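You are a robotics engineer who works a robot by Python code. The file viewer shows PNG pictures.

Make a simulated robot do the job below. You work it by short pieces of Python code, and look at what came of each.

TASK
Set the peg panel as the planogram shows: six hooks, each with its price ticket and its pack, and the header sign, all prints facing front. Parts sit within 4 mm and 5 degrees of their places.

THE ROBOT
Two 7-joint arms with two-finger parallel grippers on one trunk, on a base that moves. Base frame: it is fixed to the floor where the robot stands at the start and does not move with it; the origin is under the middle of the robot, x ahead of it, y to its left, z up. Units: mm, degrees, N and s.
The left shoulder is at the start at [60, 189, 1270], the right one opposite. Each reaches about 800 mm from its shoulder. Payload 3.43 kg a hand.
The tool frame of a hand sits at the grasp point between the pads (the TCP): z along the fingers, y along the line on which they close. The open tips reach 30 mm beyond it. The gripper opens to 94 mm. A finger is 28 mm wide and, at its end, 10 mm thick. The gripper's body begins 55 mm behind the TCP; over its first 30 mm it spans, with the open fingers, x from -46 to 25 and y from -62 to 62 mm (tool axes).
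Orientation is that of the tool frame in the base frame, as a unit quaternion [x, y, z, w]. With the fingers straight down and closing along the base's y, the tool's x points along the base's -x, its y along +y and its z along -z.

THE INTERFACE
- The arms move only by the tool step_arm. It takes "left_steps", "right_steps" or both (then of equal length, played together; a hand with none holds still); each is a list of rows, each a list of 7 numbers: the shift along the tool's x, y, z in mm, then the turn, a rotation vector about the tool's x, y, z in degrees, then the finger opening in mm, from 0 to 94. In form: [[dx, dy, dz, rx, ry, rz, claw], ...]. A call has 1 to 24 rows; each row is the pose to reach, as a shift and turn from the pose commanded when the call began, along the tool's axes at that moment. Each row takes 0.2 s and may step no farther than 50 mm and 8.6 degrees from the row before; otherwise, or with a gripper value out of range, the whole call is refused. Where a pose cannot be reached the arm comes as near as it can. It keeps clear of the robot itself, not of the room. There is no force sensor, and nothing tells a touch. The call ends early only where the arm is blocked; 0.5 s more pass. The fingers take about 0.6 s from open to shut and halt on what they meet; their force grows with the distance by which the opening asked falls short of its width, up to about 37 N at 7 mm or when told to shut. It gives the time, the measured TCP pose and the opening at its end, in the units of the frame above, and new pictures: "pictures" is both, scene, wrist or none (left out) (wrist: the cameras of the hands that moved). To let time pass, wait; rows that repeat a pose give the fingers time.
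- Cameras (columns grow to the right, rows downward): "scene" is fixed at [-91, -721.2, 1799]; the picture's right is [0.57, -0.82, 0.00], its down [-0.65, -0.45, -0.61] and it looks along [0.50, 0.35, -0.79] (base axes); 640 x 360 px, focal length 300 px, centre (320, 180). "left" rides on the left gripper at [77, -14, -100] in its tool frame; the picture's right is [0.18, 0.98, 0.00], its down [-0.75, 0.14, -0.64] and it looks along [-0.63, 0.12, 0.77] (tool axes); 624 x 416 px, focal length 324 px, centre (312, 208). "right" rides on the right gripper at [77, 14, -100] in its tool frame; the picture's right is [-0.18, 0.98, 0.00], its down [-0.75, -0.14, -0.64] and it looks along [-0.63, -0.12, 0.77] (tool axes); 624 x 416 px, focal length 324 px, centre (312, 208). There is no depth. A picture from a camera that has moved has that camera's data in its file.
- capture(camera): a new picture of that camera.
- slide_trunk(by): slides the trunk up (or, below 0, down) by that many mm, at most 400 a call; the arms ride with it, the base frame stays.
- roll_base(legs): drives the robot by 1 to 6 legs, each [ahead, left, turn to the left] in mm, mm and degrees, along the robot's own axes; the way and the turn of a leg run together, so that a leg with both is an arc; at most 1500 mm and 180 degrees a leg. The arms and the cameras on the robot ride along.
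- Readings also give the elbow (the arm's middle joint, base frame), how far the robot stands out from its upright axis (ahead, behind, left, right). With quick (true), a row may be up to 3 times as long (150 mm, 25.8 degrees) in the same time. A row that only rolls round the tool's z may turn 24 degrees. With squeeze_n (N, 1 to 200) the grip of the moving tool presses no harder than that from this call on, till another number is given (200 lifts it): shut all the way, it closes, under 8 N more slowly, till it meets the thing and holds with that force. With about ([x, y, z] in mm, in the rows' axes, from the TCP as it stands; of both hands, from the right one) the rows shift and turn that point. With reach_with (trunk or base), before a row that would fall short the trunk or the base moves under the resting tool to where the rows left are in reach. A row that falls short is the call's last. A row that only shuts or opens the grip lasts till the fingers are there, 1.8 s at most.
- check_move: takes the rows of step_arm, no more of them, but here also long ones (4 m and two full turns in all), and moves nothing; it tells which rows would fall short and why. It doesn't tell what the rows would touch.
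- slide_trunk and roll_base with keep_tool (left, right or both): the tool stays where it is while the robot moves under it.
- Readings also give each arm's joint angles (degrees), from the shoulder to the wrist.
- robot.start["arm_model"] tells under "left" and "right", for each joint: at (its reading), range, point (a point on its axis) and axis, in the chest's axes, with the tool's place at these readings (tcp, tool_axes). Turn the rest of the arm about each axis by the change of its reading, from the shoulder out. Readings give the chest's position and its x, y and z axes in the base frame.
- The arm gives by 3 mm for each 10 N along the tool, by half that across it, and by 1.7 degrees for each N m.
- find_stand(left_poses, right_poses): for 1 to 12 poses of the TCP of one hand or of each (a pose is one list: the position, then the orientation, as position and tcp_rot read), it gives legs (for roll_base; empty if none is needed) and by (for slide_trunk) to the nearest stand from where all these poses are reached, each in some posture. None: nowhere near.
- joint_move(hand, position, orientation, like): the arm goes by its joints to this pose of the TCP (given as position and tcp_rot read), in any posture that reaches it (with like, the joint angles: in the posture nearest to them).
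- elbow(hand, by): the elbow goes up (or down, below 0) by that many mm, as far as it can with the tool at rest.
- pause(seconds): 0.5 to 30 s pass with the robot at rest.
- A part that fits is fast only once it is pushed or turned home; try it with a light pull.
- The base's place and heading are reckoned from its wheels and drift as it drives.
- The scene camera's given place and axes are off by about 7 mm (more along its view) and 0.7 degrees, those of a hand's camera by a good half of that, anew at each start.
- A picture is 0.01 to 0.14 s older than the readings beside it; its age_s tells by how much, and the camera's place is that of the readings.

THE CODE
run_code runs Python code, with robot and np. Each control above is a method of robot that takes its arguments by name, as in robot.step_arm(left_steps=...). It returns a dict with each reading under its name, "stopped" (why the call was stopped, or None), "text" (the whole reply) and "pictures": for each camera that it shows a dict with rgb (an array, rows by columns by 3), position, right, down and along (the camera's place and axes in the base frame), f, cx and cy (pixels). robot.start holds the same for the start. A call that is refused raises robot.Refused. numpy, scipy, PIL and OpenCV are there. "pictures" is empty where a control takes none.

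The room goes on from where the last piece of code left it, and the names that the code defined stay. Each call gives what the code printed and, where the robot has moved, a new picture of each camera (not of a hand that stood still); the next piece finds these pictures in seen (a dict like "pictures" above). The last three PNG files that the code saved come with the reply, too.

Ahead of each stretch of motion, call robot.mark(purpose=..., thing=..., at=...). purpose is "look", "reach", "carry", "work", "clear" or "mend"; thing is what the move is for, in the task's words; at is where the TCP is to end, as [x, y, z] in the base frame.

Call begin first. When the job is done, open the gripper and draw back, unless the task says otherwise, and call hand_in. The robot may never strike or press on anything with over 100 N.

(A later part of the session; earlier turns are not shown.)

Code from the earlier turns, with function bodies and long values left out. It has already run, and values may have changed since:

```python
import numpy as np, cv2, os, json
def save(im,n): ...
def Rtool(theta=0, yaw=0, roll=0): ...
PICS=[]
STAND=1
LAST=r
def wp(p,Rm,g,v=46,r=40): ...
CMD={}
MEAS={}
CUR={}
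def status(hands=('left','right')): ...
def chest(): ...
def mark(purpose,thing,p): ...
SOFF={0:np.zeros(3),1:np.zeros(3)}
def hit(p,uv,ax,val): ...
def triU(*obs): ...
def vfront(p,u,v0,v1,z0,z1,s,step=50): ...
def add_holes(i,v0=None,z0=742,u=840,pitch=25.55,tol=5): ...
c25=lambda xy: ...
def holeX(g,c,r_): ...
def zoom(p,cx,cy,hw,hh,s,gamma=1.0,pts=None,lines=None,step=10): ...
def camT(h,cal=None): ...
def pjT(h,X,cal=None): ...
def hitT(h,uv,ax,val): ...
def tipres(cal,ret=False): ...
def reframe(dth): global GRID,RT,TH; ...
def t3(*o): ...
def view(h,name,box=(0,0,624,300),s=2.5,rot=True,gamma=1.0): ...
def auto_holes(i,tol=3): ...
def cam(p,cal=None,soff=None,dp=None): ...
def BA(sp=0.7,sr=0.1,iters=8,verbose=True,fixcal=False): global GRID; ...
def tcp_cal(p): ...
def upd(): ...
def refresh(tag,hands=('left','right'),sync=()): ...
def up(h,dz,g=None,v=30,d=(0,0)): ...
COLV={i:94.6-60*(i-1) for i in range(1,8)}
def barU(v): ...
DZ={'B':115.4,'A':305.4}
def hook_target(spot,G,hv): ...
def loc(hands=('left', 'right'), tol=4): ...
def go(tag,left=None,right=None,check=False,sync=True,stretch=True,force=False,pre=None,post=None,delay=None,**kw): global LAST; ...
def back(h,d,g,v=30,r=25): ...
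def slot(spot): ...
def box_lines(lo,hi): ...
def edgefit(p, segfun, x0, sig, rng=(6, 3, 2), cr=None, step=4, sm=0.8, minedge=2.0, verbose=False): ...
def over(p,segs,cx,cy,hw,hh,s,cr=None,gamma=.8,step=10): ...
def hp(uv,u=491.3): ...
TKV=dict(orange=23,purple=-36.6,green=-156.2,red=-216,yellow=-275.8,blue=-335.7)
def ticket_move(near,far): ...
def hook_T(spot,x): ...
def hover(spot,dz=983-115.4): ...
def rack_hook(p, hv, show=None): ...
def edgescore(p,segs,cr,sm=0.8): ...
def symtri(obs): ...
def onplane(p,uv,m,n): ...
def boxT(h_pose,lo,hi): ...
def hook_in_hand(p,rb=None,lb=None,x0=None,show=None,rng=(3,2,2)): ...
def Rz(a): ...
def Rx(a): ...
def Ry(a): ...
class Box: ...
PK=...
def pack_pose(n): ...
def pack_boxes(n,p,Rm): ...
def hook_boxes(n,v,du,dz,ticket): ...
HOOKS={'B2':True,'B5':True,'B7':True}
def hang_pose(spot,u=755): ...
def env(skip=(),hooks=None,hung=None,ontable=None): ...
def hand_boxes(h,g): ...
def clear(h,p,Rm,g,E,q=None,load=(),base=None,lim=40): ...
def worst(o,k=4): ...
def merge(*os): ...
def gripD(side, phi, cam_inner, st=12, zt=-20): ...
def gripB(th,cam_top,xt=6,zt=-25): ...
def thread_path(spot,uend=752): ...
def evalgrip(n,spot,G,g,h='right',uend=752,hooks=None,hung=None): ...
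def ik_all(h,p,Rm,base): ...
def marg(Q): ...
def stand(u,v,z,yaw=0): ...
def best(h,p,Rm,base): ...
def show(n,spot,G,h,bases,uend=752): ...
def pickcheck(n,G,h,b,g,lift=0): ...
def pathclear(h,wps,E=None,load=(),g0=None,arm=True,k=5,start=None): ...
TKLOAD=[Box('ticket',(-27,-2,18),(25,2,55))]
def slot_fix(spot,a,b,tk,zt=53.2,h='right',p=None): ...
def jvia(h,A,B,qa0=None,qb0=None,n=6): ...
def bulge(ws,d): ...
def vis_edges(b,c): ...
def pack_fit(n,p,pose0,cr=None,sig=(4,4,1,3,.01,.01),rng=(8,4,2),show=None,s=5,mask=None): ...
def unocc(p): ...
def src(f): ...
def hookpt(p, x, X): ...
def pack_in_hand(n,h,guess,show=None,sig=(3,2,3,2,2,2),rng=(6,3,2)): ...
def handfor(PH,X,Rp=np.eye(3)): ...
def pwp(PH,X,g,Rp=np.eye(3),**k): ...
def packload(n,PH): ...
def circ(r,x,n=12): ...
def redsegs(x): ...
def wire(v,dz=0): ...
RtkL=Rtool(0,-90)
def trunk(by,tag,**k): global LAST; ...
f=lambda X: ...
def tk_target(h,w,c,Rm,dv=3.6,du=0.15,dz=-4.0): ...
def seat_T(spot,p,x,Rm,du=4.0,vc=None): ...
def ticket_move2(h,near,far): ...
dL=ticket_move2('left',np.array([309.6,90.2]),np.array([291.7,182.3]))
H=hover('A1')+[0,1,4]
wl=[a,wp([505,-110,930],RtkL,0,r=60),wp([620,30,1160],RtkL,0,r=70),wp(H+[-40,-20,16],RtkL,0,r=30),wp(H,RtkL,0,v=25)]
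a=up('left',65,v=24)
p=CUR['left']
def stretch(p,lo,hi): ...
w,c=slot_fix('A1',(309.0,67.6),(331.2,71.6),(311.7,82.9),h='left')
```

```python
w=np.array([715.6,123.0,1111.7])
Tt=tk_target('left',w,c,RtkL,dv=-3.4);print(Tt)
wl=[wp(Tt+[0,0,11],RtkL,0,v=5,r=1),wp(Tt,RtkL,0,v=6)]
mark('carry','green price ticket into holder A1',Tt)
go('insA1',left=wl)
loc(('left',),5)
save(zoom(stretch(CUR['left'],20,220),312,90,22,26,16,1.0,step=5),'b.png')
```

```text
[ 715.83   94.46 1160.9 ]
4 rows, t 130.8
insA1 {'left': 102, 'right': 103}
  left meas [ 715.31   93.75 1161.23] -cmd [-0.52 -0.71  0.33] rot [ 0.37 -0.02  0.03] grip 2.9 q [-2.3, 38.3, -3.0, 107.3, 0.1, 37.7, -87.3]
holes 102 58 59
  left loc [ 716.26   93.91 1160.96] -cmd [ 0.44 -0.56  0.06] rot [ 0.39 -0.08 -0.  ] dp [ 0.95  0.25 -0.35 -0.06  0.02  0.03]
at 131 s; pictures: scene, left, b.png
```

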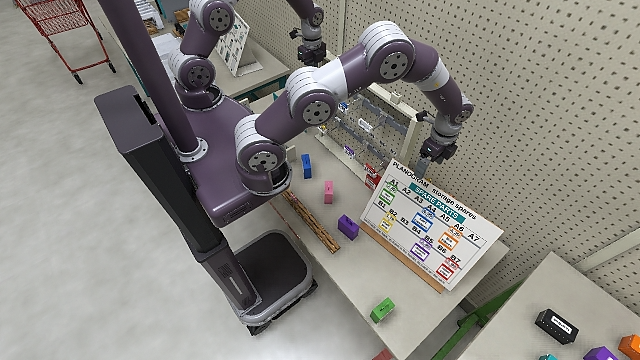

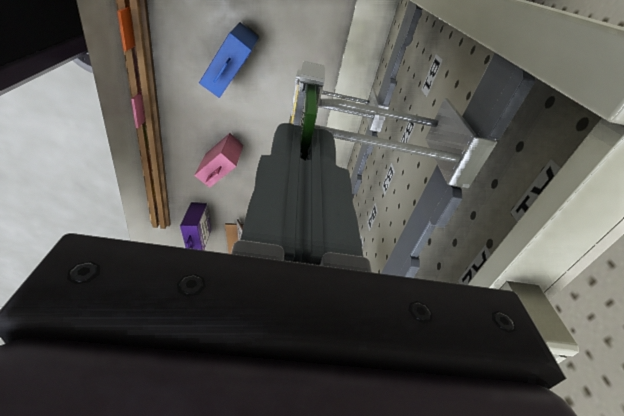

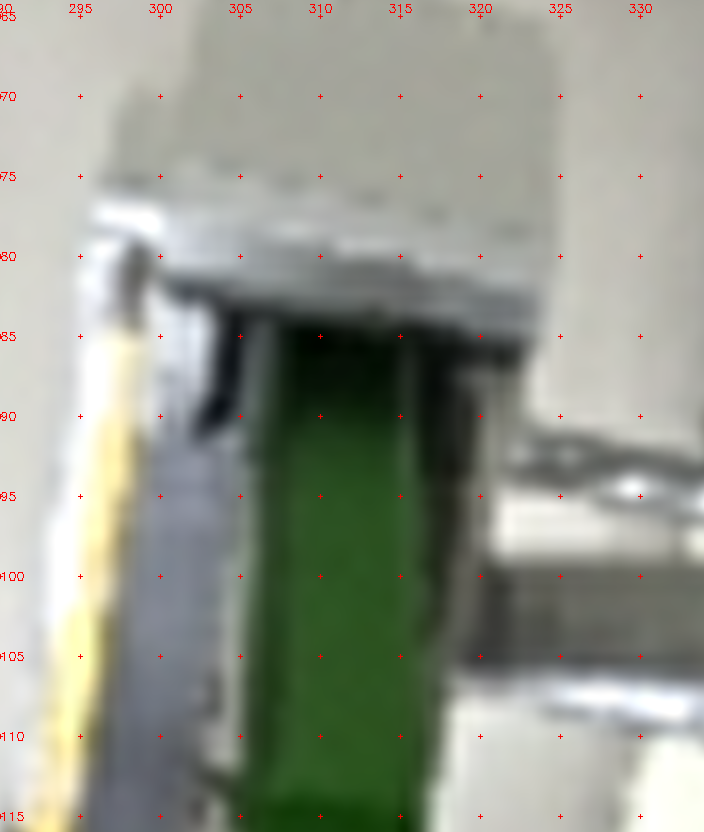

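```python
wl=[wp(CMD['left'][0]+[-0.2,0.2,-10],RtkL,0,v=7)]
go('ins3A1',left=wl,sync=False,post={'left':14})
HOOKS['A1']=True
tp=CMD['left'][0]
wl=[wp(tp+[0,0,42],RtkL,14,v=25,r=14),wp([640,75,1170],RtkL,20),wp([500,30,900],RtkL,20),wp([470,TKV['orange'],845],RtkL,20,r=25),wp([468.7,TKV['orange'],806],RtkL,20,v=30)]
pathclear('left',wl,env(),k=6)
mark('reach','orange price ticket',wl[-1]['p'])
go('preOr',left=wl)
save(zoom(CUR['left'],309,135,55,75,8,.7),'b.png')
```

```text
4 rows, t 132.6
ins3A1 {'left': 104, 'right': 105}
  left meas [ 716.54   93.2  1151.94] -cmd [ 0.91 -1.47  1.04] rot [-0.04  0.05  0.04] grip 13.6 q [-2.5, 38.8, -2.2, 107.6, -0.2, 35.7, -86.9]
left clearance [('tip', 'A1ticket', 3.5), ('tip', 'A1holder', 8.4), ('finger', 'A1ticket', 11.0), ('tip', 'rail', 13.0), ('tip', 'A1upwire', 13.9), ('finger', 'A1holder', 25.4)] end q [-29.  99.  -4. 120.   0. -35. -60.]
14 rows, t 136.6
preOr {'left': 106, 'right': 107}
  left meas [470.72  22.9  805.32] -cmd [ 2.02 -0.1  -0.68] rot [-0.12  0.16 -0.12] grip 19.9 q [-28.7, 83.1, 26.7, 101.4, 0.5, -31.3, -61.3]
at 137 s; pictures: scene, left, b.png
```

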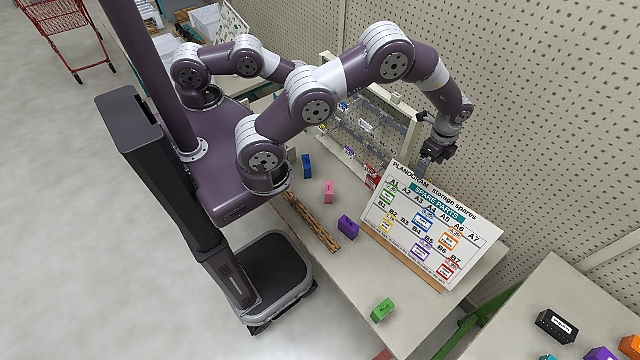

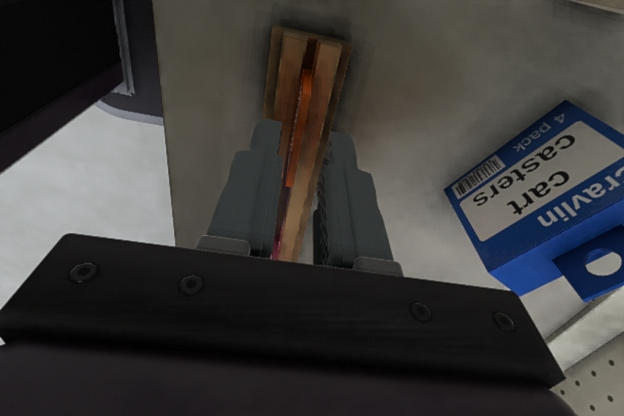

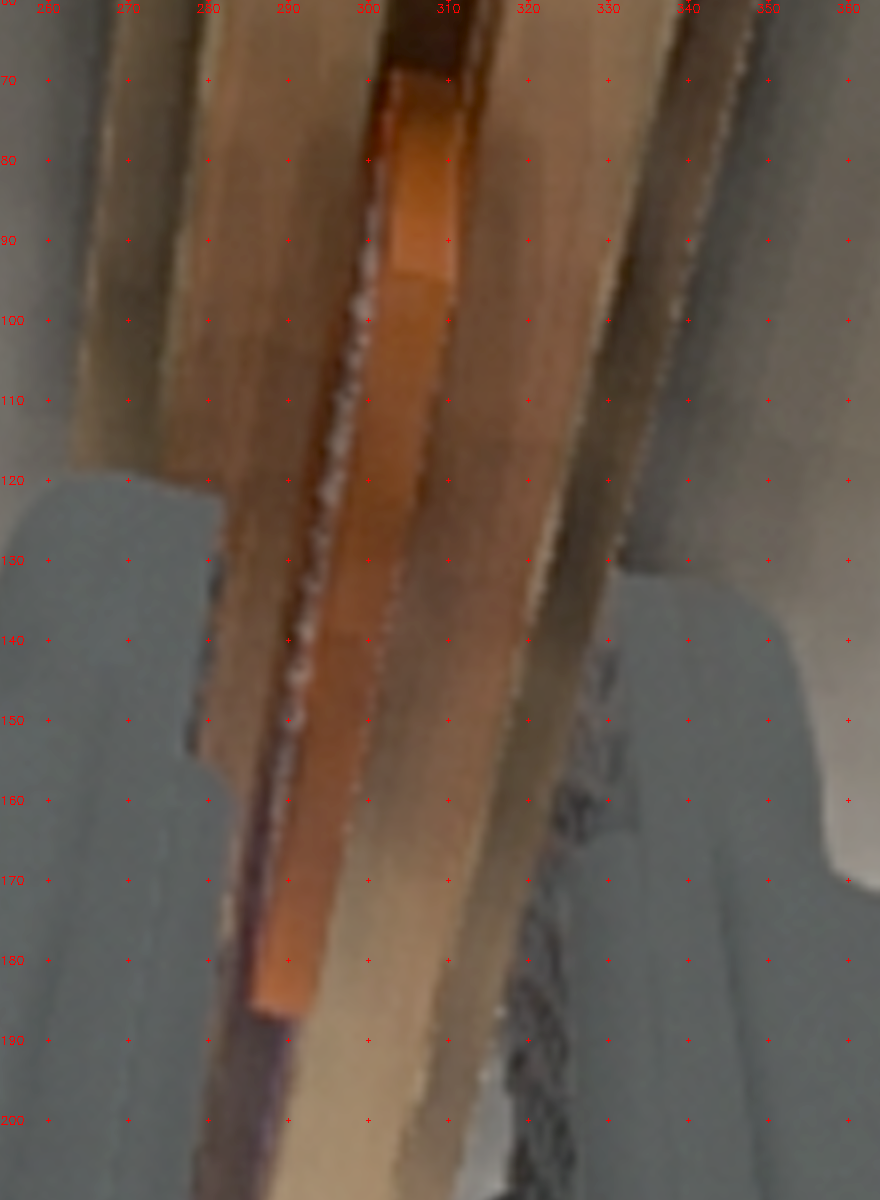

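```python
dL=ticket_move2('left',np.array([306.6,94.3]),np.array([289.1,186.7]))
wl=[wp(MEAS['left'][0]+dL,RtkL,20,v=16)]
mark('reach','orange price ticket',wl[-1]['p'])
go('grOr',left=wl,post={'left':0})
save(zoom(CUR['left'],309,125,45,60,6,.7),'b.png')
print(LAST['text'])
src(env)
```

```text
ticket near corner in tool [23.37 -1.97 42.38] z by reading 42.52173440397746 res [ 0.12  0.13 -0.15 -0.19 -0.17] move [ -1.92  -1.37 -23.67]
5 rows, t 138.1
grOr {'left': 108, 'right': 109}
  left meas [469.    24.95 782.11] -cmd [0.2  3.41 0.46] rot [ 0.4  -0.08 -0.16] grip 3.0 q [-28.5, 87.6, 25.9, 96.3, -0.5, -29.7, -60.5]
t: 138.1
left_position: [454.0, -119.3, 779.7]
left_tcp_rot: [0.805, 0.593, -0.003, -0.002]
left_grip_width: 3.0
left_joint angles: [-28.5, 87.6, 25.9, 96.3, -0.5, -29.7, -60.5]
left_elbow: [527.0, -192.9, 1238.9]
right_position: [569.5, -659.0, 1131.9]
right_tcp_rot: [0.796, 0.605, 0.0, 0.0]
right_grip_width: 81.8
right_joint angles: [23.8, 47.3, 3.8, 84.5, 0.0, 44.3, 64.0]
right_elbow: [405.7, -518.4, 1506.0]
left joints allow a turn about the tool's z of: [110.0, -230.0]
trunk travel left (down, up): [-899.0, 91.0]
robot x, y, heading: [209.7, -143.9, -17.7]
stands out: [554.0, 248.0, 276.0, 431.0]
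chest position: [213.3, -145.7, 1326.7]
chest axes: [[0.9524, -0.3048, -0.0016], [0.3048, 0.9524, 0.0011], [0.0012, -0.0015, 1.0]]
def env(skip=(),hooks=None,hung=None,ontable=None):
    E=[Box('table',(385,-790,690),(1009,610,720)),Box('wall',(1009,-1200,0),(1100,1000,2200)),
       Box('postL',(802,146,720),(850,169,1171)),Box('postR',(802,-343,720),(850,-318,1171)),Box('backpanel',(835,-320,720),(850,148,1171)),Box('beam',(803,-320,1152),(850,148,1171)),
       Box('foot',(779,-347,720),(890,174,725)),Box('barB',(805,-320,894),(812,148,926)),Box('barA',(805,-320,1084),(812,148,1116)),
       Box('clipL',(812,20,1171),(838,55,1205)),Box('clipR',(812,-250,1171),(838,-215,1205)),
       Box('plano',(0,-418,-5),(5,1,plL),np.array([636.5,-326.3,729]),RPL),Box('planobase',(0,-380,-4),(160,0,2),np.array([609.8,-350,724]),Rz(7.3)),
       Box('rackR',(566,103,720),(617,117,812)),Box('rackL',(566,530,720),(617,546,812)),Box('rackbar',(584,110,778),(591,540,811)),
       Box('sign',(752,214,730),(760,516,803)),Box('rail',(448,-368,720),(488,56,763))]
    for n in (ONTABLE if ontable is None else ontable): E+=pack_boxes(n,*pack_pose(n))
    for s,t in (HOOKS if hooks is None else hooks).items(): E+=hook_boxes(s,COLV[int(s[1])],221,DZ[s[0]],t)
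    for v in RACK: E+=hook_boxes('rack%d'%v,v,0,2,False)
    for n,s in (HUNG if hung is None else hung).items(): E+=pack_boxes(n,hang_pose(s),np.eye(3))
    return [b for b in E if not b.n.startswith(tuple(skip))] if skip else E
at 138 s; pictures: scene, left, b.png
```

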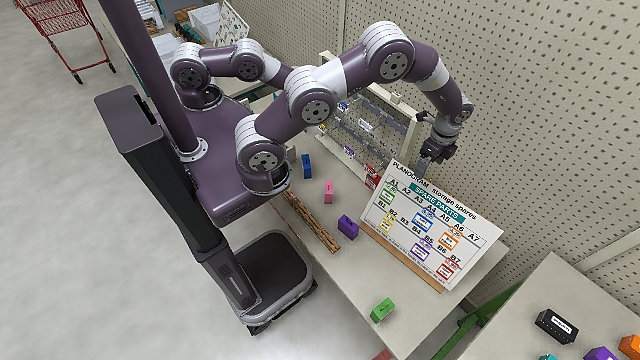

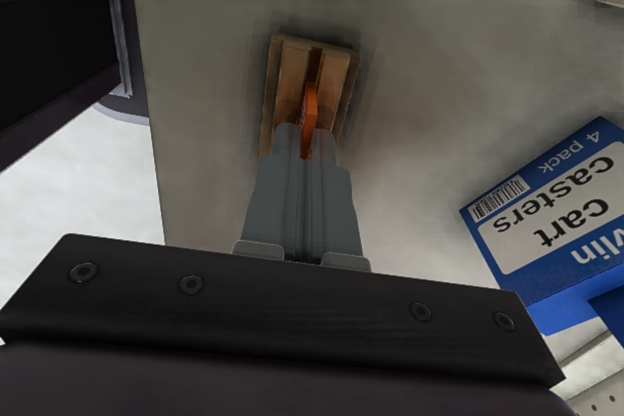

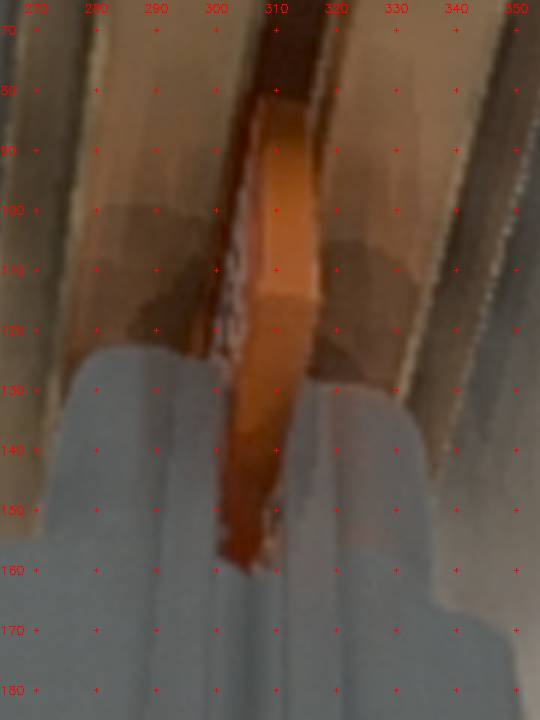

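```python
save(zoom(PICS[71],540,130,84,130,4,.55,step=20),'a.png')
save(zoom(PICS[106],100,100,100,100,5,.45,step=20),'b.png')
save(zoom(PICS[100],70,70,70,70,7,.5,step=20),'c.png')
for i in (67,71,106,100): print(i,cam(PICS[i])[0])
```

```text
67 [ 455.   -417.49  909.01]
71 [ 455.67 -417.28  938.51]
106 [460.25  97.2  905.21]
100 [ 700.94  169.66 1277.2 ]
at 138 s; pictures: a.png, b.png, c.png
```

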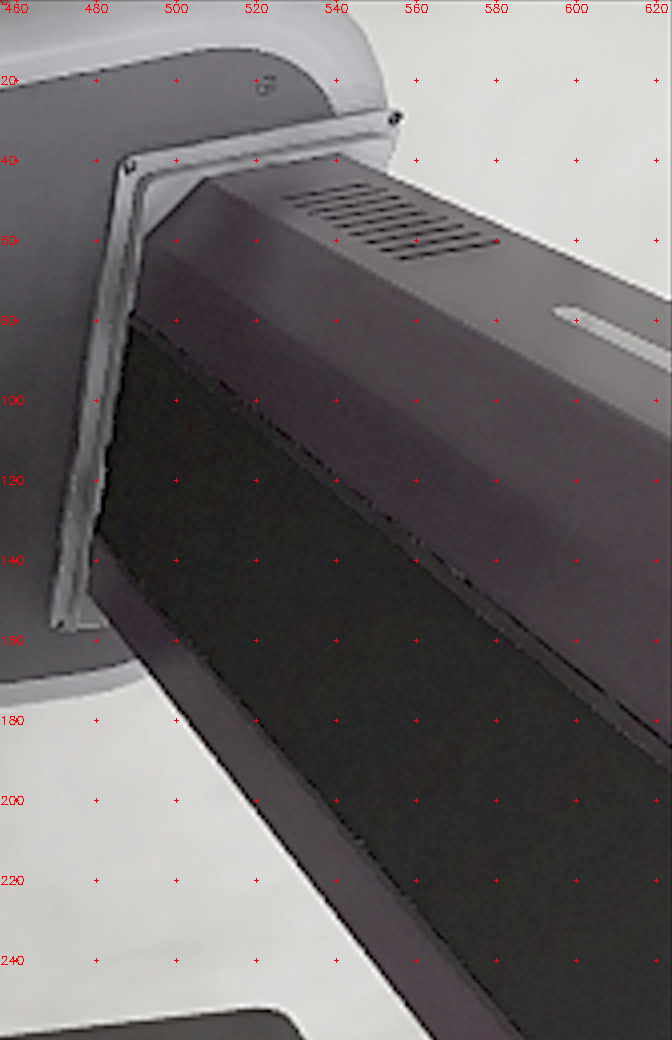

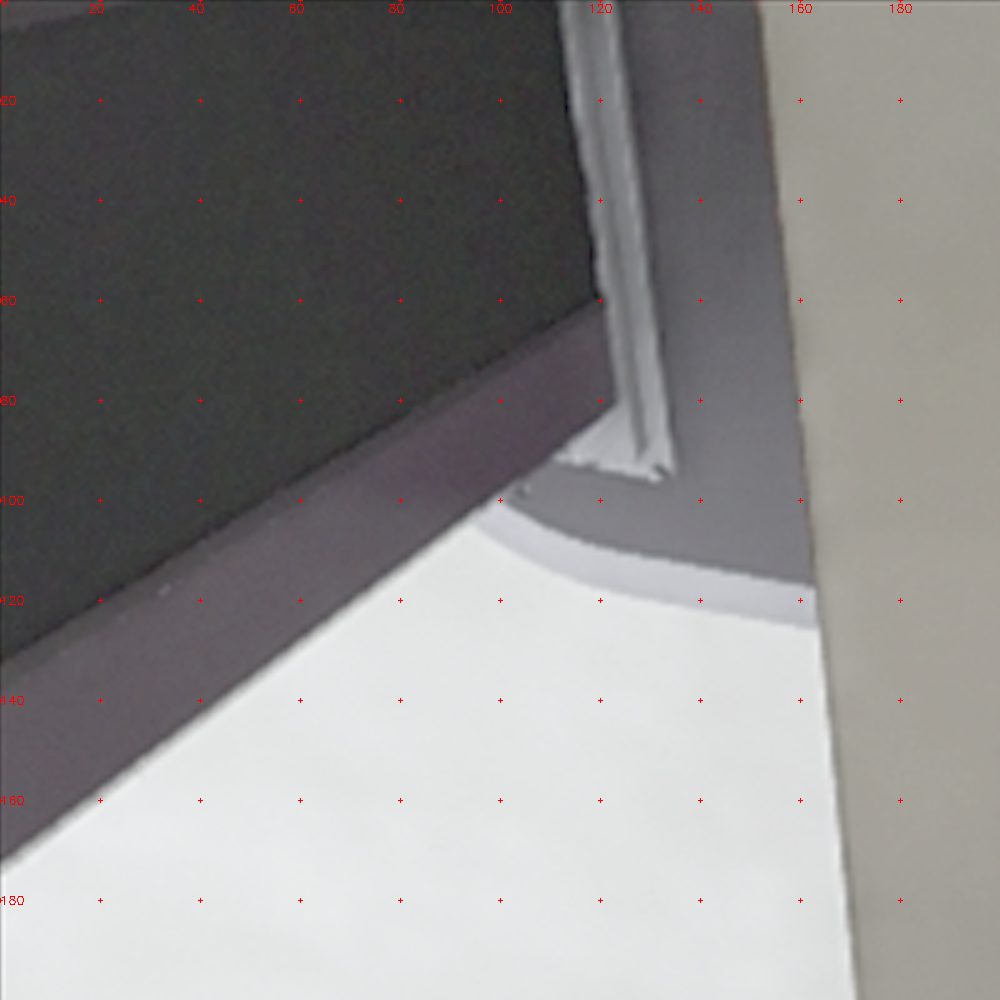

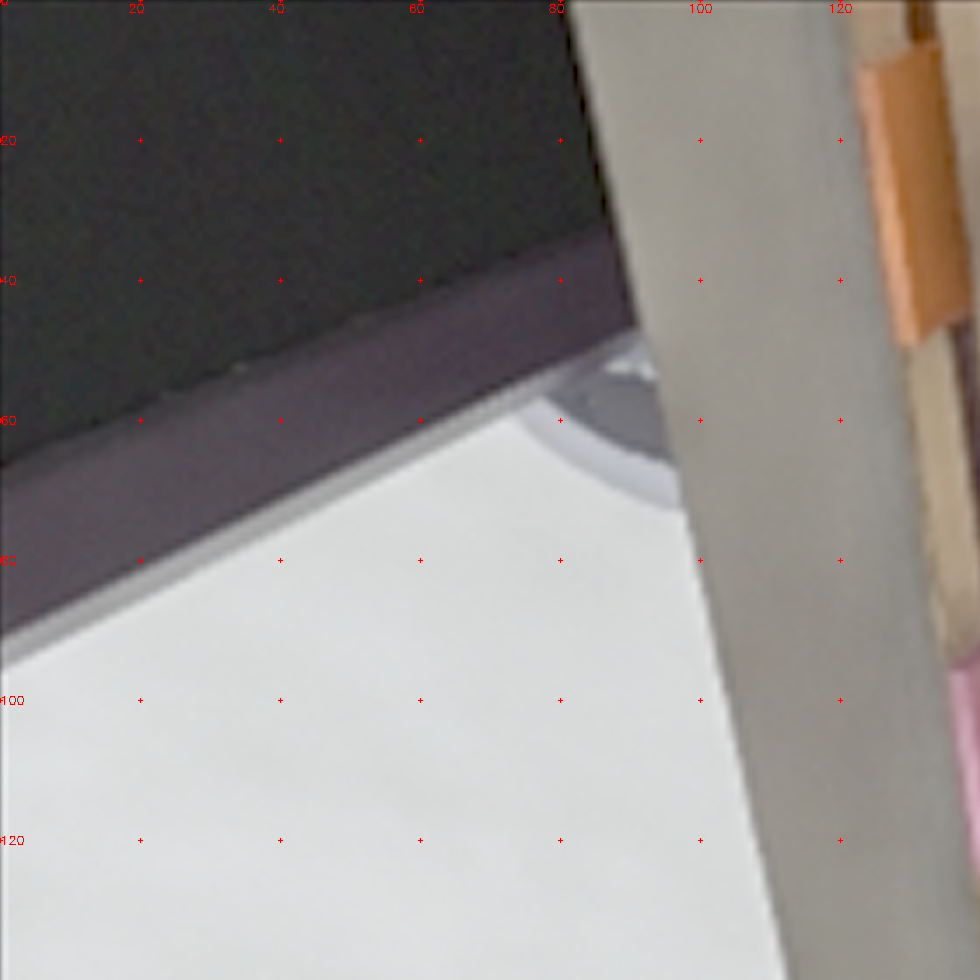

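```python
X=triU((PICS[71],np.array([488.5,41])),(PICS[106],np.array([131.5,94.5])));print(X)
z=X[0][2]
print('flange left',hit(PICS[71],(471.5,156),2,z),'column front',hit(PICS[71],(492,60),2,z+8),hit(PICS[71],(478,148),2,z+8),hit(PICS[106],(123.5,80.5),2,z+8))
print('table edge',hit(PICS[106],(160,85),2,720),hit(PICS[71],(437,100),2,720),hit(PICS[100],(100,82),2,720))
# refine the far packs from the pictures at hand
for n,i in (('orange',91),('orange',65),('yellow',65),('yellow',63),('green',91),('blue',106),('purple',67)):
    f=unocc(PICS[i]);P=pack_fit(n,PICS[i],pack_pose(n),rng=(6,3,2),mask=f);print(n,i,P[0],np.degrees(np.arctan2(P[1][1,0],P[1][0,0])))
```

```text
(array([ 154.03, -205.  ,  254.53]), [[-0.0, -0.0], [-0.0, 0.0]])
flange left [154.16  52.89 254.53] column front [ 145.43 -170.66  262.53] [145.43  27.69 262.53] [ 146.64 -175.81  262.53]
table edge [389.55  19.96 720.  ] [ 388.12 -317.31  720.  ] [390.51 -79.5  720.  ]
edges 34 med res 0.28 sd [0.63 0.71 1.86 0.69 0.01 0.01]
orange fit [-1.2  -2.01 -0.76 -1.89  0.   -0.  ]
orange 91 [ 939.44 -510.87  793.54] -89.88578322648681
edges 36 med res 0.27 sd [1.01 1.28 0.3  0.38 0.01 0.01]
orange fit [-0.83 -1.83 -0.12 -3.95 -0.   -0.  ]
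orange 65 [ 939.64 -511.24  794.18] -91.95368974448964
edges 33 med res 0.15 sd [1.43 0.13 0.23 0.5  0.01 0.01]
yellow fit [ 0.48  0.5  -0.5   0.44  0.   -0.  ]
yellow 65 [ 943.74 -406.21  793.8 ] 151.43566640408926
edges 28 med res 0.25 sd [1.61 0.39 0.3  1.86 0.01 0.01]
yellow fit [ 0.58  0.52 -0.6   0.42 -0.    0.  ]
yellow 63 [ 943.64 -406.17  793.7 ] 151.42011598492812
edges 36 med res 0.24 sd [1.01 1.15 1.77 0.6  0.01 0.01]
green fit [ 1.95  0.36 -0.75  0.09 -0.   -0.  ]
green 91 [ 442.64 -640.05  793.55] 90.09078230718217
edges 52 med res 0.23 sd [0.21 0.07 0.16 0.3  0.01 0.01]
blue fit [ 1.19 -0.52  0.64 -0.8   0.   -0.  ]
blue 106 [613.71  12.78 794.94] -28.795944413489163
edges 79 med res 0.23 sd [0.16 0.07 0.16 0.13 0.01 0.01]
purple fit [-0.05  0.8  -0.02  0.12 -0.    0.  ]
purple 67 [ 557.16 -340.08  794.28] -172.27883276817883
at 138 s; pictures: none, as the robot has not moved
```

```python
PK['orange']=(939.5,-511.1,-90.7,70);PK['yellow']=(943.7,-406.2,151.4,60);PK['green']=(442.6,-640,90,70);PK['blue']=(613.5,13,-28.7,84.3);PK['purple']=(557.2,-340.1,187.7,79.5)
def hang_pose(spot,u=754): return np.array([u,COLV[int(spot[1])]+1,856.5-115.4+DZ[spot[0]]])
def thread_path(spot,uend=752):
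    o=np.array([0,COLV[int(spot[1])]+1,DZ[spot[0]]-115.4]);return [o+x for x in ([690,0,867],[716,0,865.6],[727,0,865],[738,0,860.8],[uend,0,860.5],[uend,0,857.6])]
GA=(np.array([0,0,17.]),Rtool(0))
def pk(n,G): pp,pR=pack_pose(n);return [(pp+pR@G[0],pR@G[1]),(pp+pR@G[0]+[0,0,60],pR@G[1])]
def hg(s,G,ue=752): tp=thread_path(s,ue);return [(tp[0]+G[0],G[1]),(tp[-1]+G[0],G[1])]
def feas(h,poses,b):
    m={1:99,-1:99}
    for p_,R_ in poses:
        Q=ik_all(h,p_,R_,b)
        for sg in (1,-1):
            S_=Q[Q[:,5]*sg>-8];m[sg]=min(m[sg],marg(S_).max() if len(S_) else -1)
    return max(m.values())
GP=gripD(1,35,True,20);GY=gripD(1,28,True,19,-22);GG=gripD(-1,35,True,16);GBL=gripD(1,35,True,22)
TASK={'orPick':('right',pk('orange',GA)),'orHang':('right',hg('A6',GA)),'orTk':('left',[(hover('A6')+[0,0,10],RtkL),(hover('A6')-[0,0,22],RtkL)]),
'puPick':('right',pk('purple',GP)),'puHang':('right',hg('B5',GP)),'yePick':('right',pk('yellow',GY)),'yeHang':('right',hg('B2',GY,748)),'grPick':('right',pk('green',GG)),'grHang':('right',hg('A1',GG)),'blPickL':('left',pk('blue',GBL)),'blHangL':('left',hg('A4',GBL))}
ZS=np.arange(1060,1411,35)
for ub in (400,445):
  for vb in (-170,-110,-50,0,50):
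    print('--',ub,vb)
    for k,(h,ps) in TASK.items():
        f=[feas(h,ps,stand(ub,vb,z)) for z in ZS]
        print('   %-8s'%k,' '.join('%3d'%x if x>0 else '  .' for x in f))
print(ZS)
```

```text
-- 400 -170
   orPick     5   9  12  15  17  19  18  15   .   .   .
   orHang     .   1   8  15  21  23  27  30  34  39  45
   orTk       .   .   .   .   .   5  12  19  25  30  35
   puPick    16  23  28  32  34  39  43  48  50  46  36
   puHang     3   4   5   5   5   5   5   5   5   5   .
   yePick    29  32  35  39  39  39  39  39  34   .   .
   yeHang     .   .   .   .   .   .   .   .   .   .   .
   grPick    20  20  19  21  22  22  22  22  22  21  19
   grHang    23  28  35  41  43  45  43  42  42  45  40
   blPickL   15  19  24  27  29  31  33  33  32  30  27
   blHangL   11  12  13  15  18  15  18  19  20  20  20
-- 400 -110
   orPick     0   4   7  10  12  12   9   .   .   .   .
   orHang     .   2  10  14  16  19  22  26  30  36  41
   orTk       .   .   .   .   .   1   8  14  20  25  30
   puPick    16  22  26  30  34  36  38  39  38  36  33
   puHang     8   8   8   8   8   8   8   8   8   8   8
   yePick    23  26  28  30  32  33  31  28   .   .   .
   yeHang     .   .   .   .   .   .   .   .   .   .   .
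   grPick    26  26  26  26  24  21  19  18  18  18  18
   grHang    28  30  31  32  34  36  33  31  31  35  38
   blPickL   17  21  24  27  29  30  32  33  30  29  28
   blHangL   10  10  11  14  17  18  19  20  20  20  20
-- 400 -50
   orPick     .   .   0   2   3   .   .   .   .   .   .
   orHang     .   2  10  11  13  15  19  23  29  34  40
   orTk       .   .   .   .   .   .   2   8  13  18  23
   puPick    13  18  22  26  29  32  33  33  31  28  25
   puHang    12  12  12  12  13  14  15  15  15  14  11
   yePick    19  20  21  23  24  23  20   .   .   .   .
   yeHang     .   .   .   0   0   1   1   1   1   .   .
   grPick    28  28  28  27  27  26  25  25  25  25   .
   grHang    23  23  23  25  27  27  25  25  25  25  25
   blPickL   17  21  24  25  27  31  35  37  33  27  25
   blHangL   12  12  13  16  19  20  20  20  20  20  20
-- 400 0
   orPick     .   .   .   .   .   .   .   .   .   .   .
   orHang     .   2  10  11  12  15  19  23  28  34  40
   orTk       .   .   .   .   .   .   .   2   7  11  16
   puPick     7  12  16  20  22  24  25  24  22  19  14
   puHang    15  15  15  16  18  19  20  20  19  19  17
   yePick    15  16  17  17  17   .   .   .   .   .   .
   yeHang     1   2   3   4   5   6   7   7   6   5   4
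   grPick    25  26  28  29  29  29  29  27   .   .   .
   grHang    17  18  19  20  22  23  23  23  23  23  23
   blPickL   18  20  22  22  25  30  33  35  31  26  22
   blHangL   15  16  17  19  21  22  22  22  22  22  22
-- 400 50
   orPick     .   .   .   .   .   .   .   .   .   .   .
   orHang     .   2  10  12  14  17  21  24  29  35  41
   orTk       .   .   .   .   .   .   .   .   .   3   7
   puPick     .   3   7  11  13  15  15  14  12   8   0
   puHang    14  15  17  19  20  21  22  22  22  21  20
   yePick    12  13  13   .   .   .   .   .   .   .   .
   yeHang     5   7   8  11  13  14  15  15  15  13  10
   grPick    22  23  24  24  24  23   .   .   .   .   .
   grHang    13  13  14  17  19  21  21  21  21  21  21
   blPickL   18  20  20  20  23  26  29  28  25  20  20
   blHangL   21  21  21  23  26  26  25  25  25  25  25
-- 445 -170
   orPick    13  17  21  24  27  29  30  30  27  21   .
   orHang     .   2  10  13  14  17  21  24  29  35  41
   orTk       .   .   .   .   .   7  14  21  26  32  35
   puPick    12  19  26  33  39  41  48  53  55  52  41
   puHang     0   1   2   2   2   2   2   2   2   2   2
   yePick    34  38  38  38  38  36  35  33  33  34   .
   yeHang     .   .   .   .   .   .   .   .   .   .   .
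   grPick    19  19  20  21  21  21  21  21  21  21  20
   grHang    22  31  34  36  39  40  36  35  35  38  37
   blPickL   17  22  26  30  34  36  37  38  38  36  33
   blHangL    4   4   5   7  11  14  19  20  20  20  23
-- 445 -110
   orPick     9  13  16  19  22  24  24  22  18   .   .
   orHang     .   2   6   7   9  12  15  19  25  31  38
   orTk       .   .   .   .   .   4  10  17  23  29  33
   puPick    17  23  28  33  36  39  42  44  44  41  38
   puHang     5   5   5   8  10  12  12  12  12  10   7
   yePick    27  30  34  34  34  34  34  34  35  27   .
   yeHang     .   .   .   .   .   .   .   .   .   .   .
   grPick    29  29  30  28  24  22  20  19  19  17  18
   grHang    25  24  25  28  29  30  30  30  30  30  30
   blPickL   17  22  27  30  32  37  41  45  46  40  32
   blHangL    3   2   4   6  10  14  18  19  19  19  23
-- 445 -50
   orPick     3   7  10  13  15  16  15   9   .   .   .
   orHang     .   1   3   4   6   8  12  17  22  28  35
   orTk       .   .   .   .   .   .   5  11  17  22  27
   puPick    15  19  24  28  31  34  36  37  35  32  28
   puHang     8  10  13  16  18  19  20  20  20  19  17
   yePick    21  23  25  27  28  29  28  26   .   .   .
   yeHang     .   .   .   .   1   2   2   2   0   .   .
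   grPick    31  31  31  31  30  27  26  25  26  25   .
   grHang    16  16  18  19  21  26  26  25  25  26  26
   blPickL   17  22  25  26  34  38  43  46  48  43  36
   blHangL    5   4   6   8  11  15  20  19  19  19  19
-- 445 0
   orPick     .   0   3   6   7   5   .   .   .   .   .
   orHang     .   1   2   3   6   8  12  17  21  28  35
   orTk       .   .   .   .   .   .   0   5  11  15  20
   puPick     9  14  18  22  25  27  28  27  25  22  18
   puHang    11  15  18  20  22  23  24  24  24  23  22
   yePick    17  18  19  20  21  21  19   .   .   .   .
   yeHang     .   1   5   8  10  11  12  12  12  10   6
   grPick    28  30  31  31  31  31  31  32   .   .   .
   grHang    10  10  11  13  16  20  23  22  21  22  21
   blPickL   18  21  21  27  32  36  40  43  43  39  33
   blHangL    8   8   9  11  14  19  22  21  20  21  20
-- 445 50
   orPick     .   .   .   .   .   .   .   .   .   .   .
   orHang     .   2   4   5   7  10  14  17  23  29  35
   orTk       .   .   .   .   .   .   .   .   3   7  11
   puPick     1   5   9  13  15  17  18  17  14  11   4
   puHang    15  18  20  22  24  24  24  25  24  24  24
   yePick    13  14  15  15  15   .   .   .   .   .   .
   yeHang     4   8  12  15  17  19  20  21  20  19  17
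   grPick    24  26  27  28  28  27   .   .   .   .   .
   grHang     6   5   7   9  12  15  20  19  19  20  19
   blPickL   19  20  20  23  28  32  35  37  35  31  26
   blHangL   14  14  15  18  20  23  25  24  24  24  24
[1060 1095 1130 1165 1200 1235 1270 1305 1340 1375 1410]
at 138 s; pictures: none, as the robot has not moved
```

```python
p=PICS[91];save(zoom(p,480,70,80,70,6,.8),'a.png')
wl=[up('left',65,v=24),wp([478,255,1090],RtkL,0)];wl[0]['R']=RtkL;wl[0]['r']=22
pathclear('left',wl,env(skip=('rail','table')),load=TKLOAD);go('x',left=wl,check=True)
d=np.array([188,-31,0.]);c0,Rc=chest()
for h,pp_,R_,g in (('left',np.array([478,255,1090.]),RtkL,3),('right',MEAS['right'][0],MEAS['right'][1],82)):
    q=best(h,pp_,R_,chest())[0]
    print(h,q,worst(merge(*[clear(h,pp_+d*t,R_,g,env(),q=q,base=(c0+d*t,Rc),lim=80,load=TKLOAD if h=='left' else ()) for t in np.linspace(0,1,12)]),5))
```

```text
left clearance [] end q [  40.   18.   28.  134.   -0.    0. -130.]
x 12 rows: every row is in reach
left [40, 6, 44, 124, 0, 6, -130] [('bump', 'A1ticket', 65.6), ('bump', 'A1holder', 66.4)]
right [24, 54, -8, 91, 0, 43, 64] [('finger', 'wall', 25.8), ('tip', 'wall', 29.9), ('block', 'wall', 32.8), ('forearm', 'wall', 37.4), ('wrist', 'wall', 39.9)]
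at 138 s; pictures: scene, a.png
```

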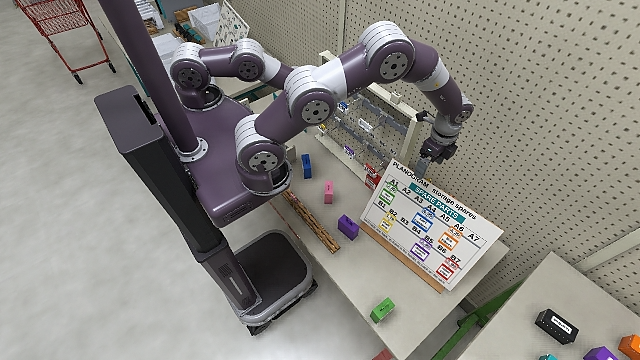

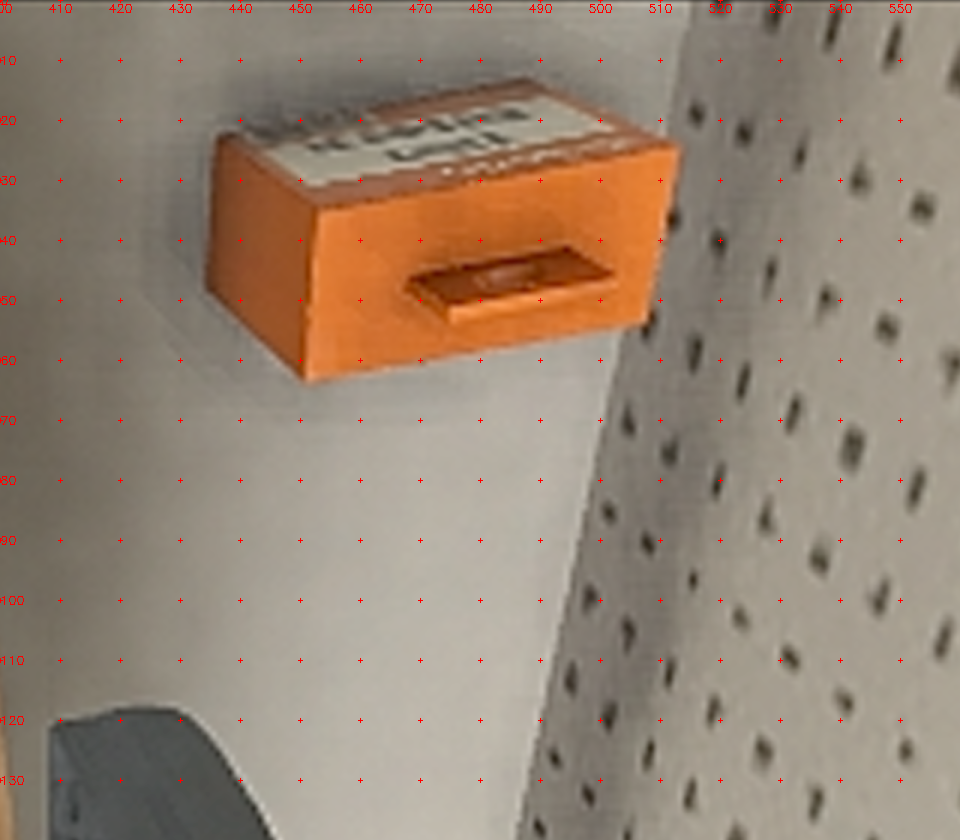

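```python
print(hit(p,(514.8,0),2,720),hit(p,(486,140),2,720))
mark('carry','orange price ticket',wl[-1]['p'])
go('orWait',left=wl)
def drive(leg,tag,**k):
    global LAST,STAND
    c0,R0=chest();LAST=robot.roll_base(legs=[leg],**k);STAND+=1;SOFF[STAND]=SOFF.get(STAND-1,np.zeros(3)).copy()
    c1,R1=chest();print('drive',LAST['stopped'],c1,np.degrees(np.arctan2(R1[1,0],R1[0,0])),LAST['t'])
    for h in CMD:
        if k.get('keep_tool') not in (h,'both'): CMD[h]=(c1+R1@R0.T@(CMD[h][0]-c0),R1@R0.T@CMD[h][1],CMD[h][2])
    refresh(tag);status()
mark('reach','orange pack (bin filters)',MEAS['right'][0]+d)
drive([188,-30,0],'stand2')
view('left','l.png',box=(0,0,624,416),s=2,rot=False); view('right','r.png',box=(0,0,624,416),s=2,rot=False)
```

```text
[1005.82 -483.13  720.  ] [1007.51 -693.32  720.  ]
12 rows, t 141.7
orWait {'left': 110, 'right': 111}
  left meas [ 477.21  252.67 1088.82] -cmd [-0.79 -2.33 -1.18] rot [-0.13  0.16  0.32] grip 3.0 q [39.7, 19.1, 25.0, 136.9, 0.9, -1.2, -130.5]
drive None [ 440.6  -104.15 1325.3 ] -0.11920802199682258 143.9
stand2 {'left': 112, 'right': 113}
  left meas [ 665.7   223.88 1088.99] -cmd [-5.36 -3.06 -0.61] rot [-0.06  0.16  0.42] grip 3.0 q [39.8, 19.1, 25.1, 137.0, 0.8, -1.4, -130.6]
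  right meas [ 935.04 -486.04 1131.15] -cmd [-1.47  0.74  1.55] rot [ 0.09 -0.09  0.09] grip 81.8 q [23.8, 48.4, 1.3, 86.0, 0.0, 44.2, 64.0]
at 144 s; pictures: scene, right, left, l.png, r.png
```

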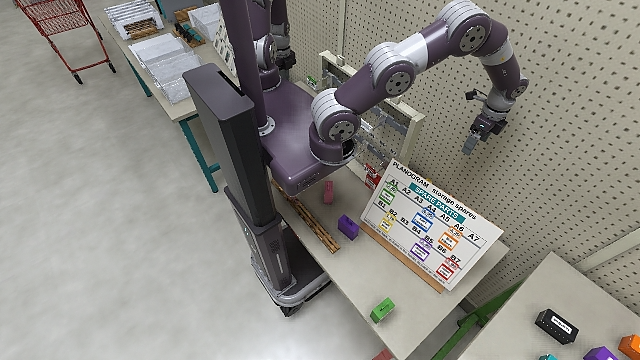

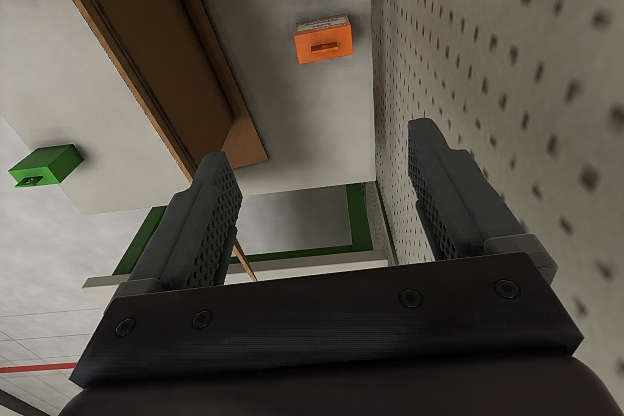

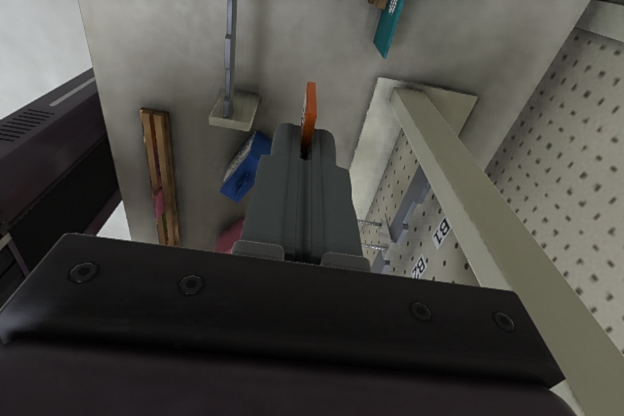

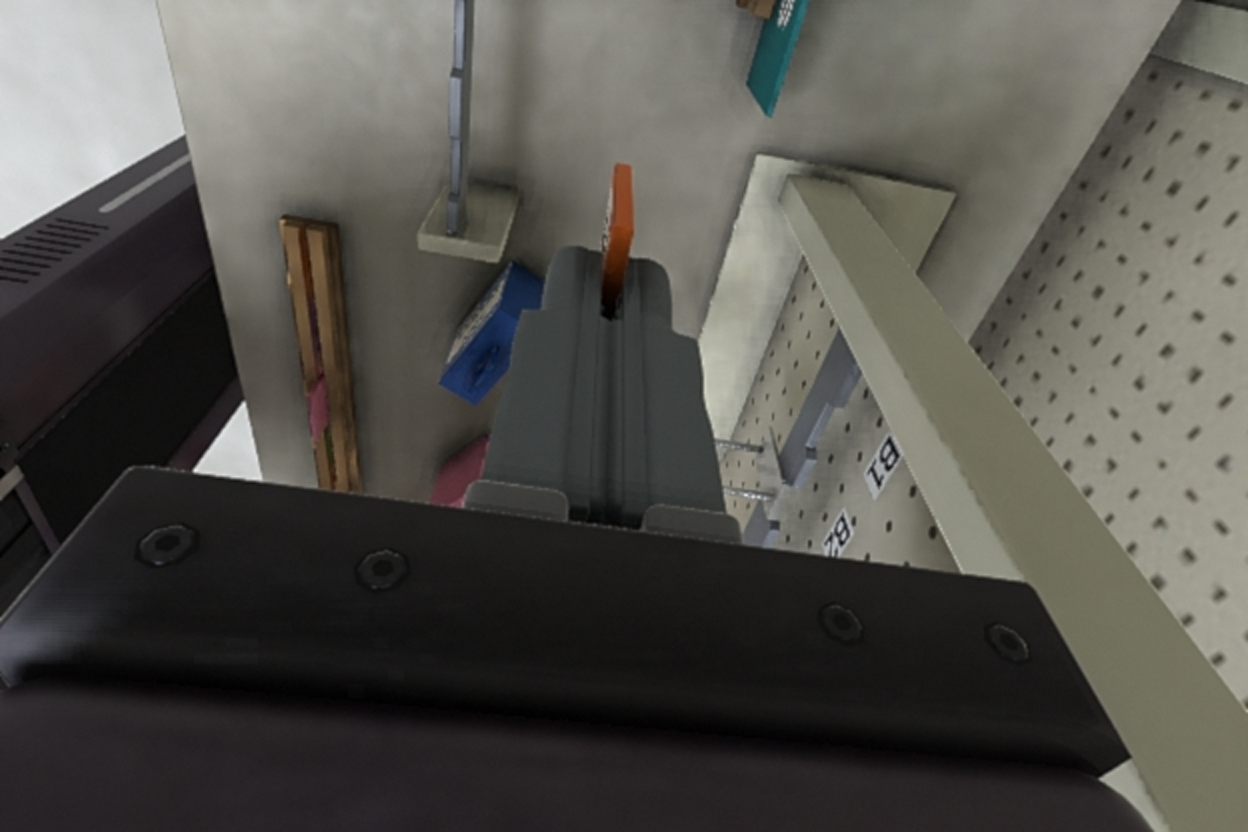

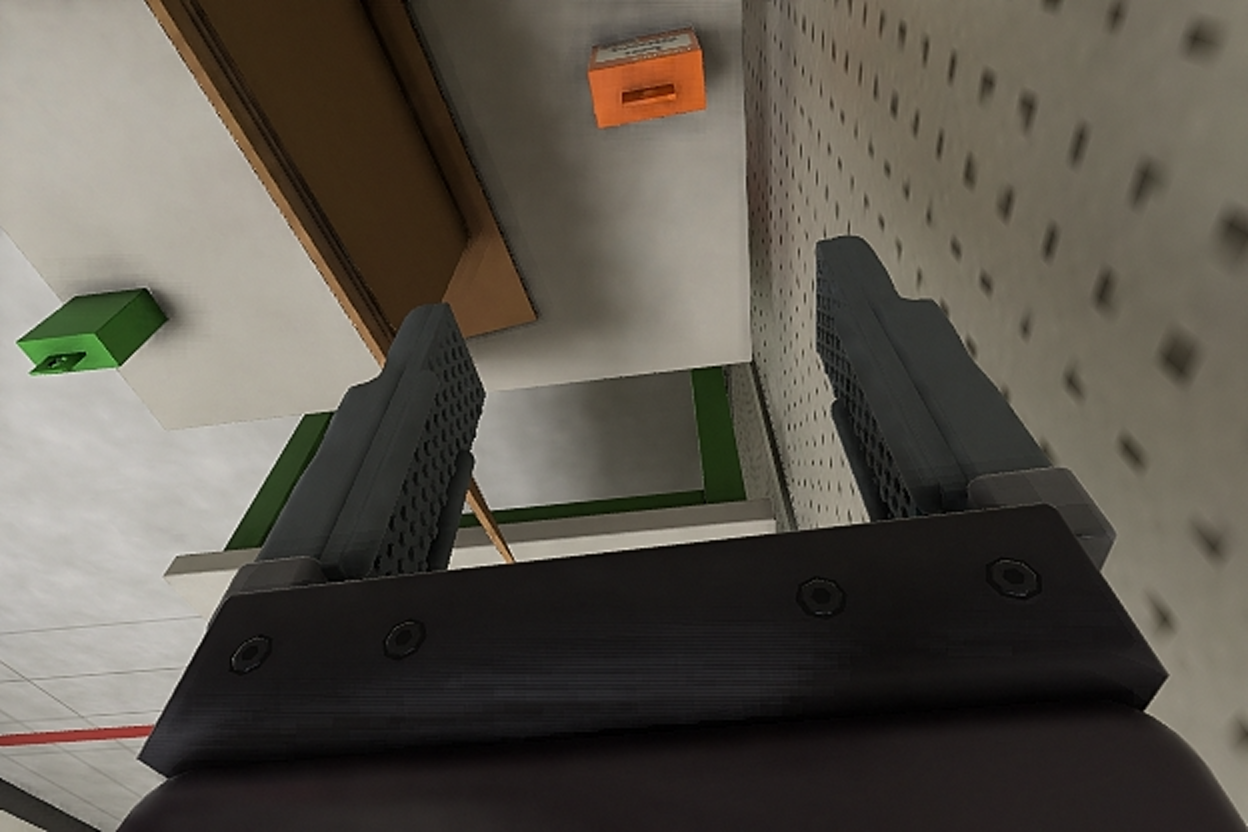

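```python
p=CUR['right'];f=unocc(p)
Po=pack_fit('orange',p,pack_pose('orange'),sig=(6,6,.7,3,.01,.01),rng=(8,4,2),mask=f,show='a.png');print(Po[0],np.degrees(np.arctan2(Po[1][1,0],Po[1][0,0])))
Pg=pack_fit('green',p,pack_pose('green'),sig=(6,6,.7,3,.01,.01),rng=(8,4,2),mask=f);print(Pg[0])
print('edge',hit(p,(371,0),2,720),hit(p,(375.5,180),2,720))
p=CUR['left'];Pb=pack_fit('blue',p,pack_pose('blue'),sig=(6,6,.7,3,.01,.01),rng=(8,4,2),mask=unocc(p));print(Pb[0])
save(vfront(CUR['right'],1015,-800,-400,700,1100,2,step=50),'b.png');save(vfront(PICS[91],1015,-800,-400,700,1100,2,step=50),'c.png')
```

```text
edges 25 med res 0.16 sd [0.28 0.22 0.8  0.79 0.01 0.01]
orange fit [-1.15  2.01 -0.25  2.58 -0.   -0.  ]
[ 941.52 -509.98  794.05] -88.11815632690586
edges 43 med res 0.24 sd [0.4  0.81 0.69 0.45 0.01 0.01]
green fit [-1.15 -0.54 -0.07 -0.35 -0.   -0.  ]
[ 443.14 -641.15  794.23]
edge [1010.22 -481.13  720.  ] [1010.61 -778.8   720.  ]
edges 26 med res 0.4 sd [0.36 0.8  0.7  0.54 0.01 0.01]
blue fit [-3.88  1.33  0.06  0.81 -0.    0.  ]
[610.74  16.03 794.36]
at 144 s; pictures: a.png, b.png, c.png
```

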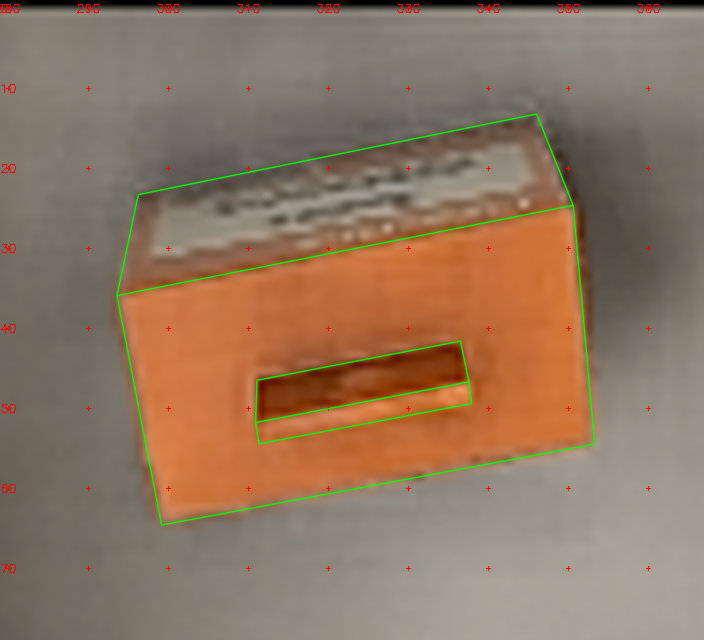

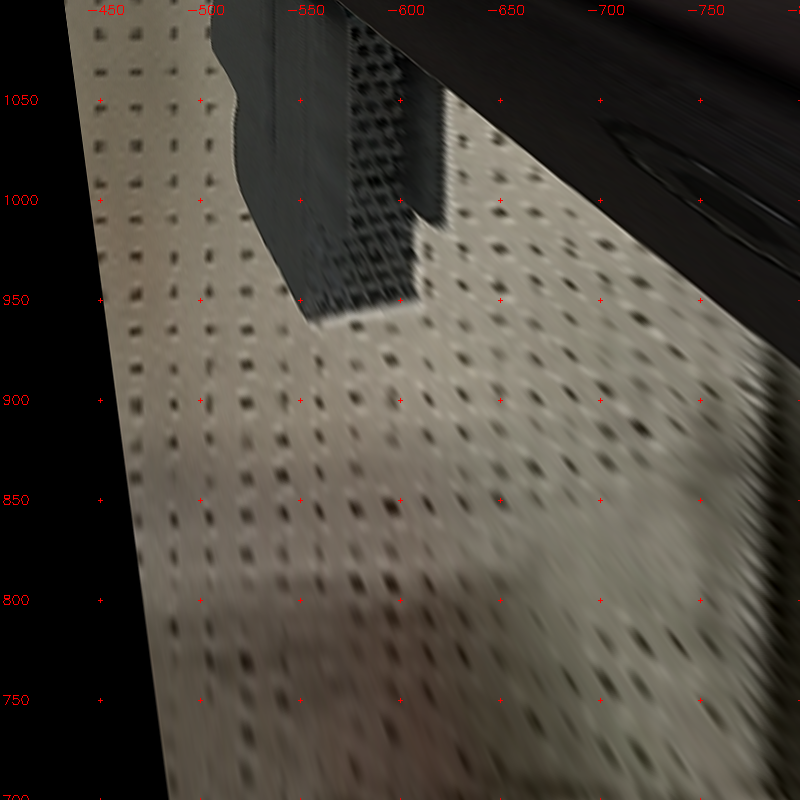

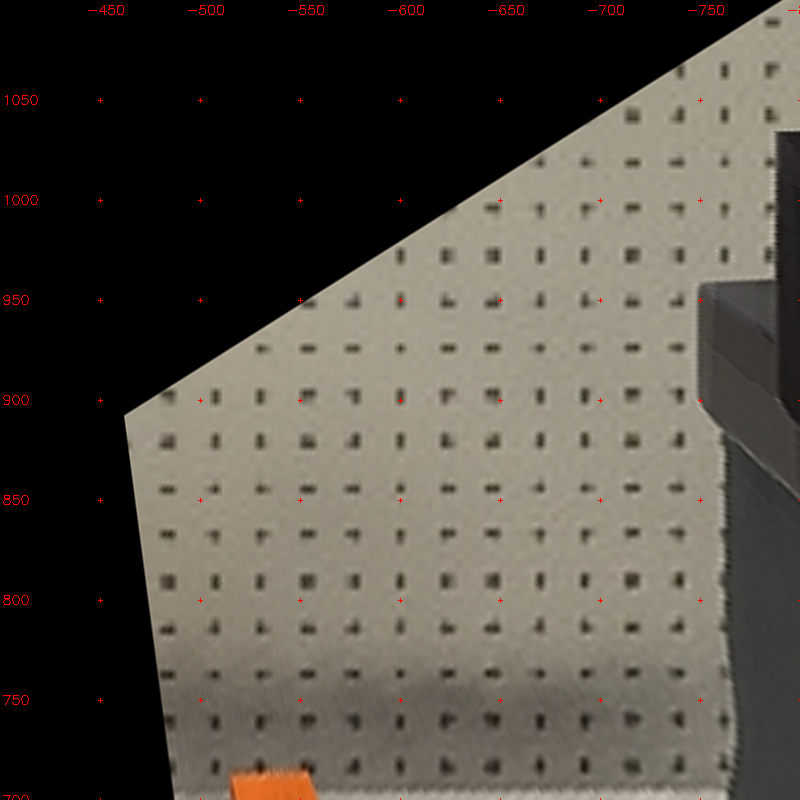

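```python
_env0=env
def env(skip=(),hooks=None,hung=None,ontable=None):
    E=[b for b in _env0(skip,hooks,hung,ontable) if b.n!='wall'];return E+[Box('wall',(1042,-1200,0),(1100,1000,2200))]
PK['orange']=(941.5,-510,-88.6,70)
pp,pR=pack_pose('orange');Gp=pp+pR@GA[0];GR=pR@GA[1]
wr=[wp(Gp+[0,3,130],GR,82),wp(Gp+[0,0,52],GR,82,v=35)]
pathclear('right',wr,env(),k=6)
mark('reach','orange pack (bin filters)',wr[-1]['p'])
go('preOrP',right=wr)
p=CUR['right'];f=unocc(p)
Po=pack_fit('orange',p,pack_pose('orange'),sig=(4,4,2,3,.01,.01),rng=(10,5,2),mask=f,show='a.png');print(Po[0],np.degrees(np.arctan2(Po[1][1,0],Po[1][0,0])))
```

```text
right clearance [('tip', 'orangetab', 29.0), ('finger', 'orangetab', 39.3), ('tip', 'orange', 39.4)] end q [26. 93.  0. 54.  0. 33. 62.]
8 rows, t 146.7
preOrP {'left': 114, 'right': 115}
  right meas [ 940.78 -511.1   862.1 ] -cmd [-0.72 -1.1  -1.2 ] rot [-0.05 -0.16 -0.22] grip 81.8 q [26.0, 91.1, 3.2, 52.2, -0.2, 33.3, 62.4]
edges 46 med res 0.23 sd [0.23 0.09 0.45 0.32 0.01 0.01]
orange fit [ 0.33  0.19 -1.36  0.49  0.    0.  ]
[ 941.69 -510.33  792.94] -88.10981083233727
at 147 s; pictures: scene, right, a.png
```

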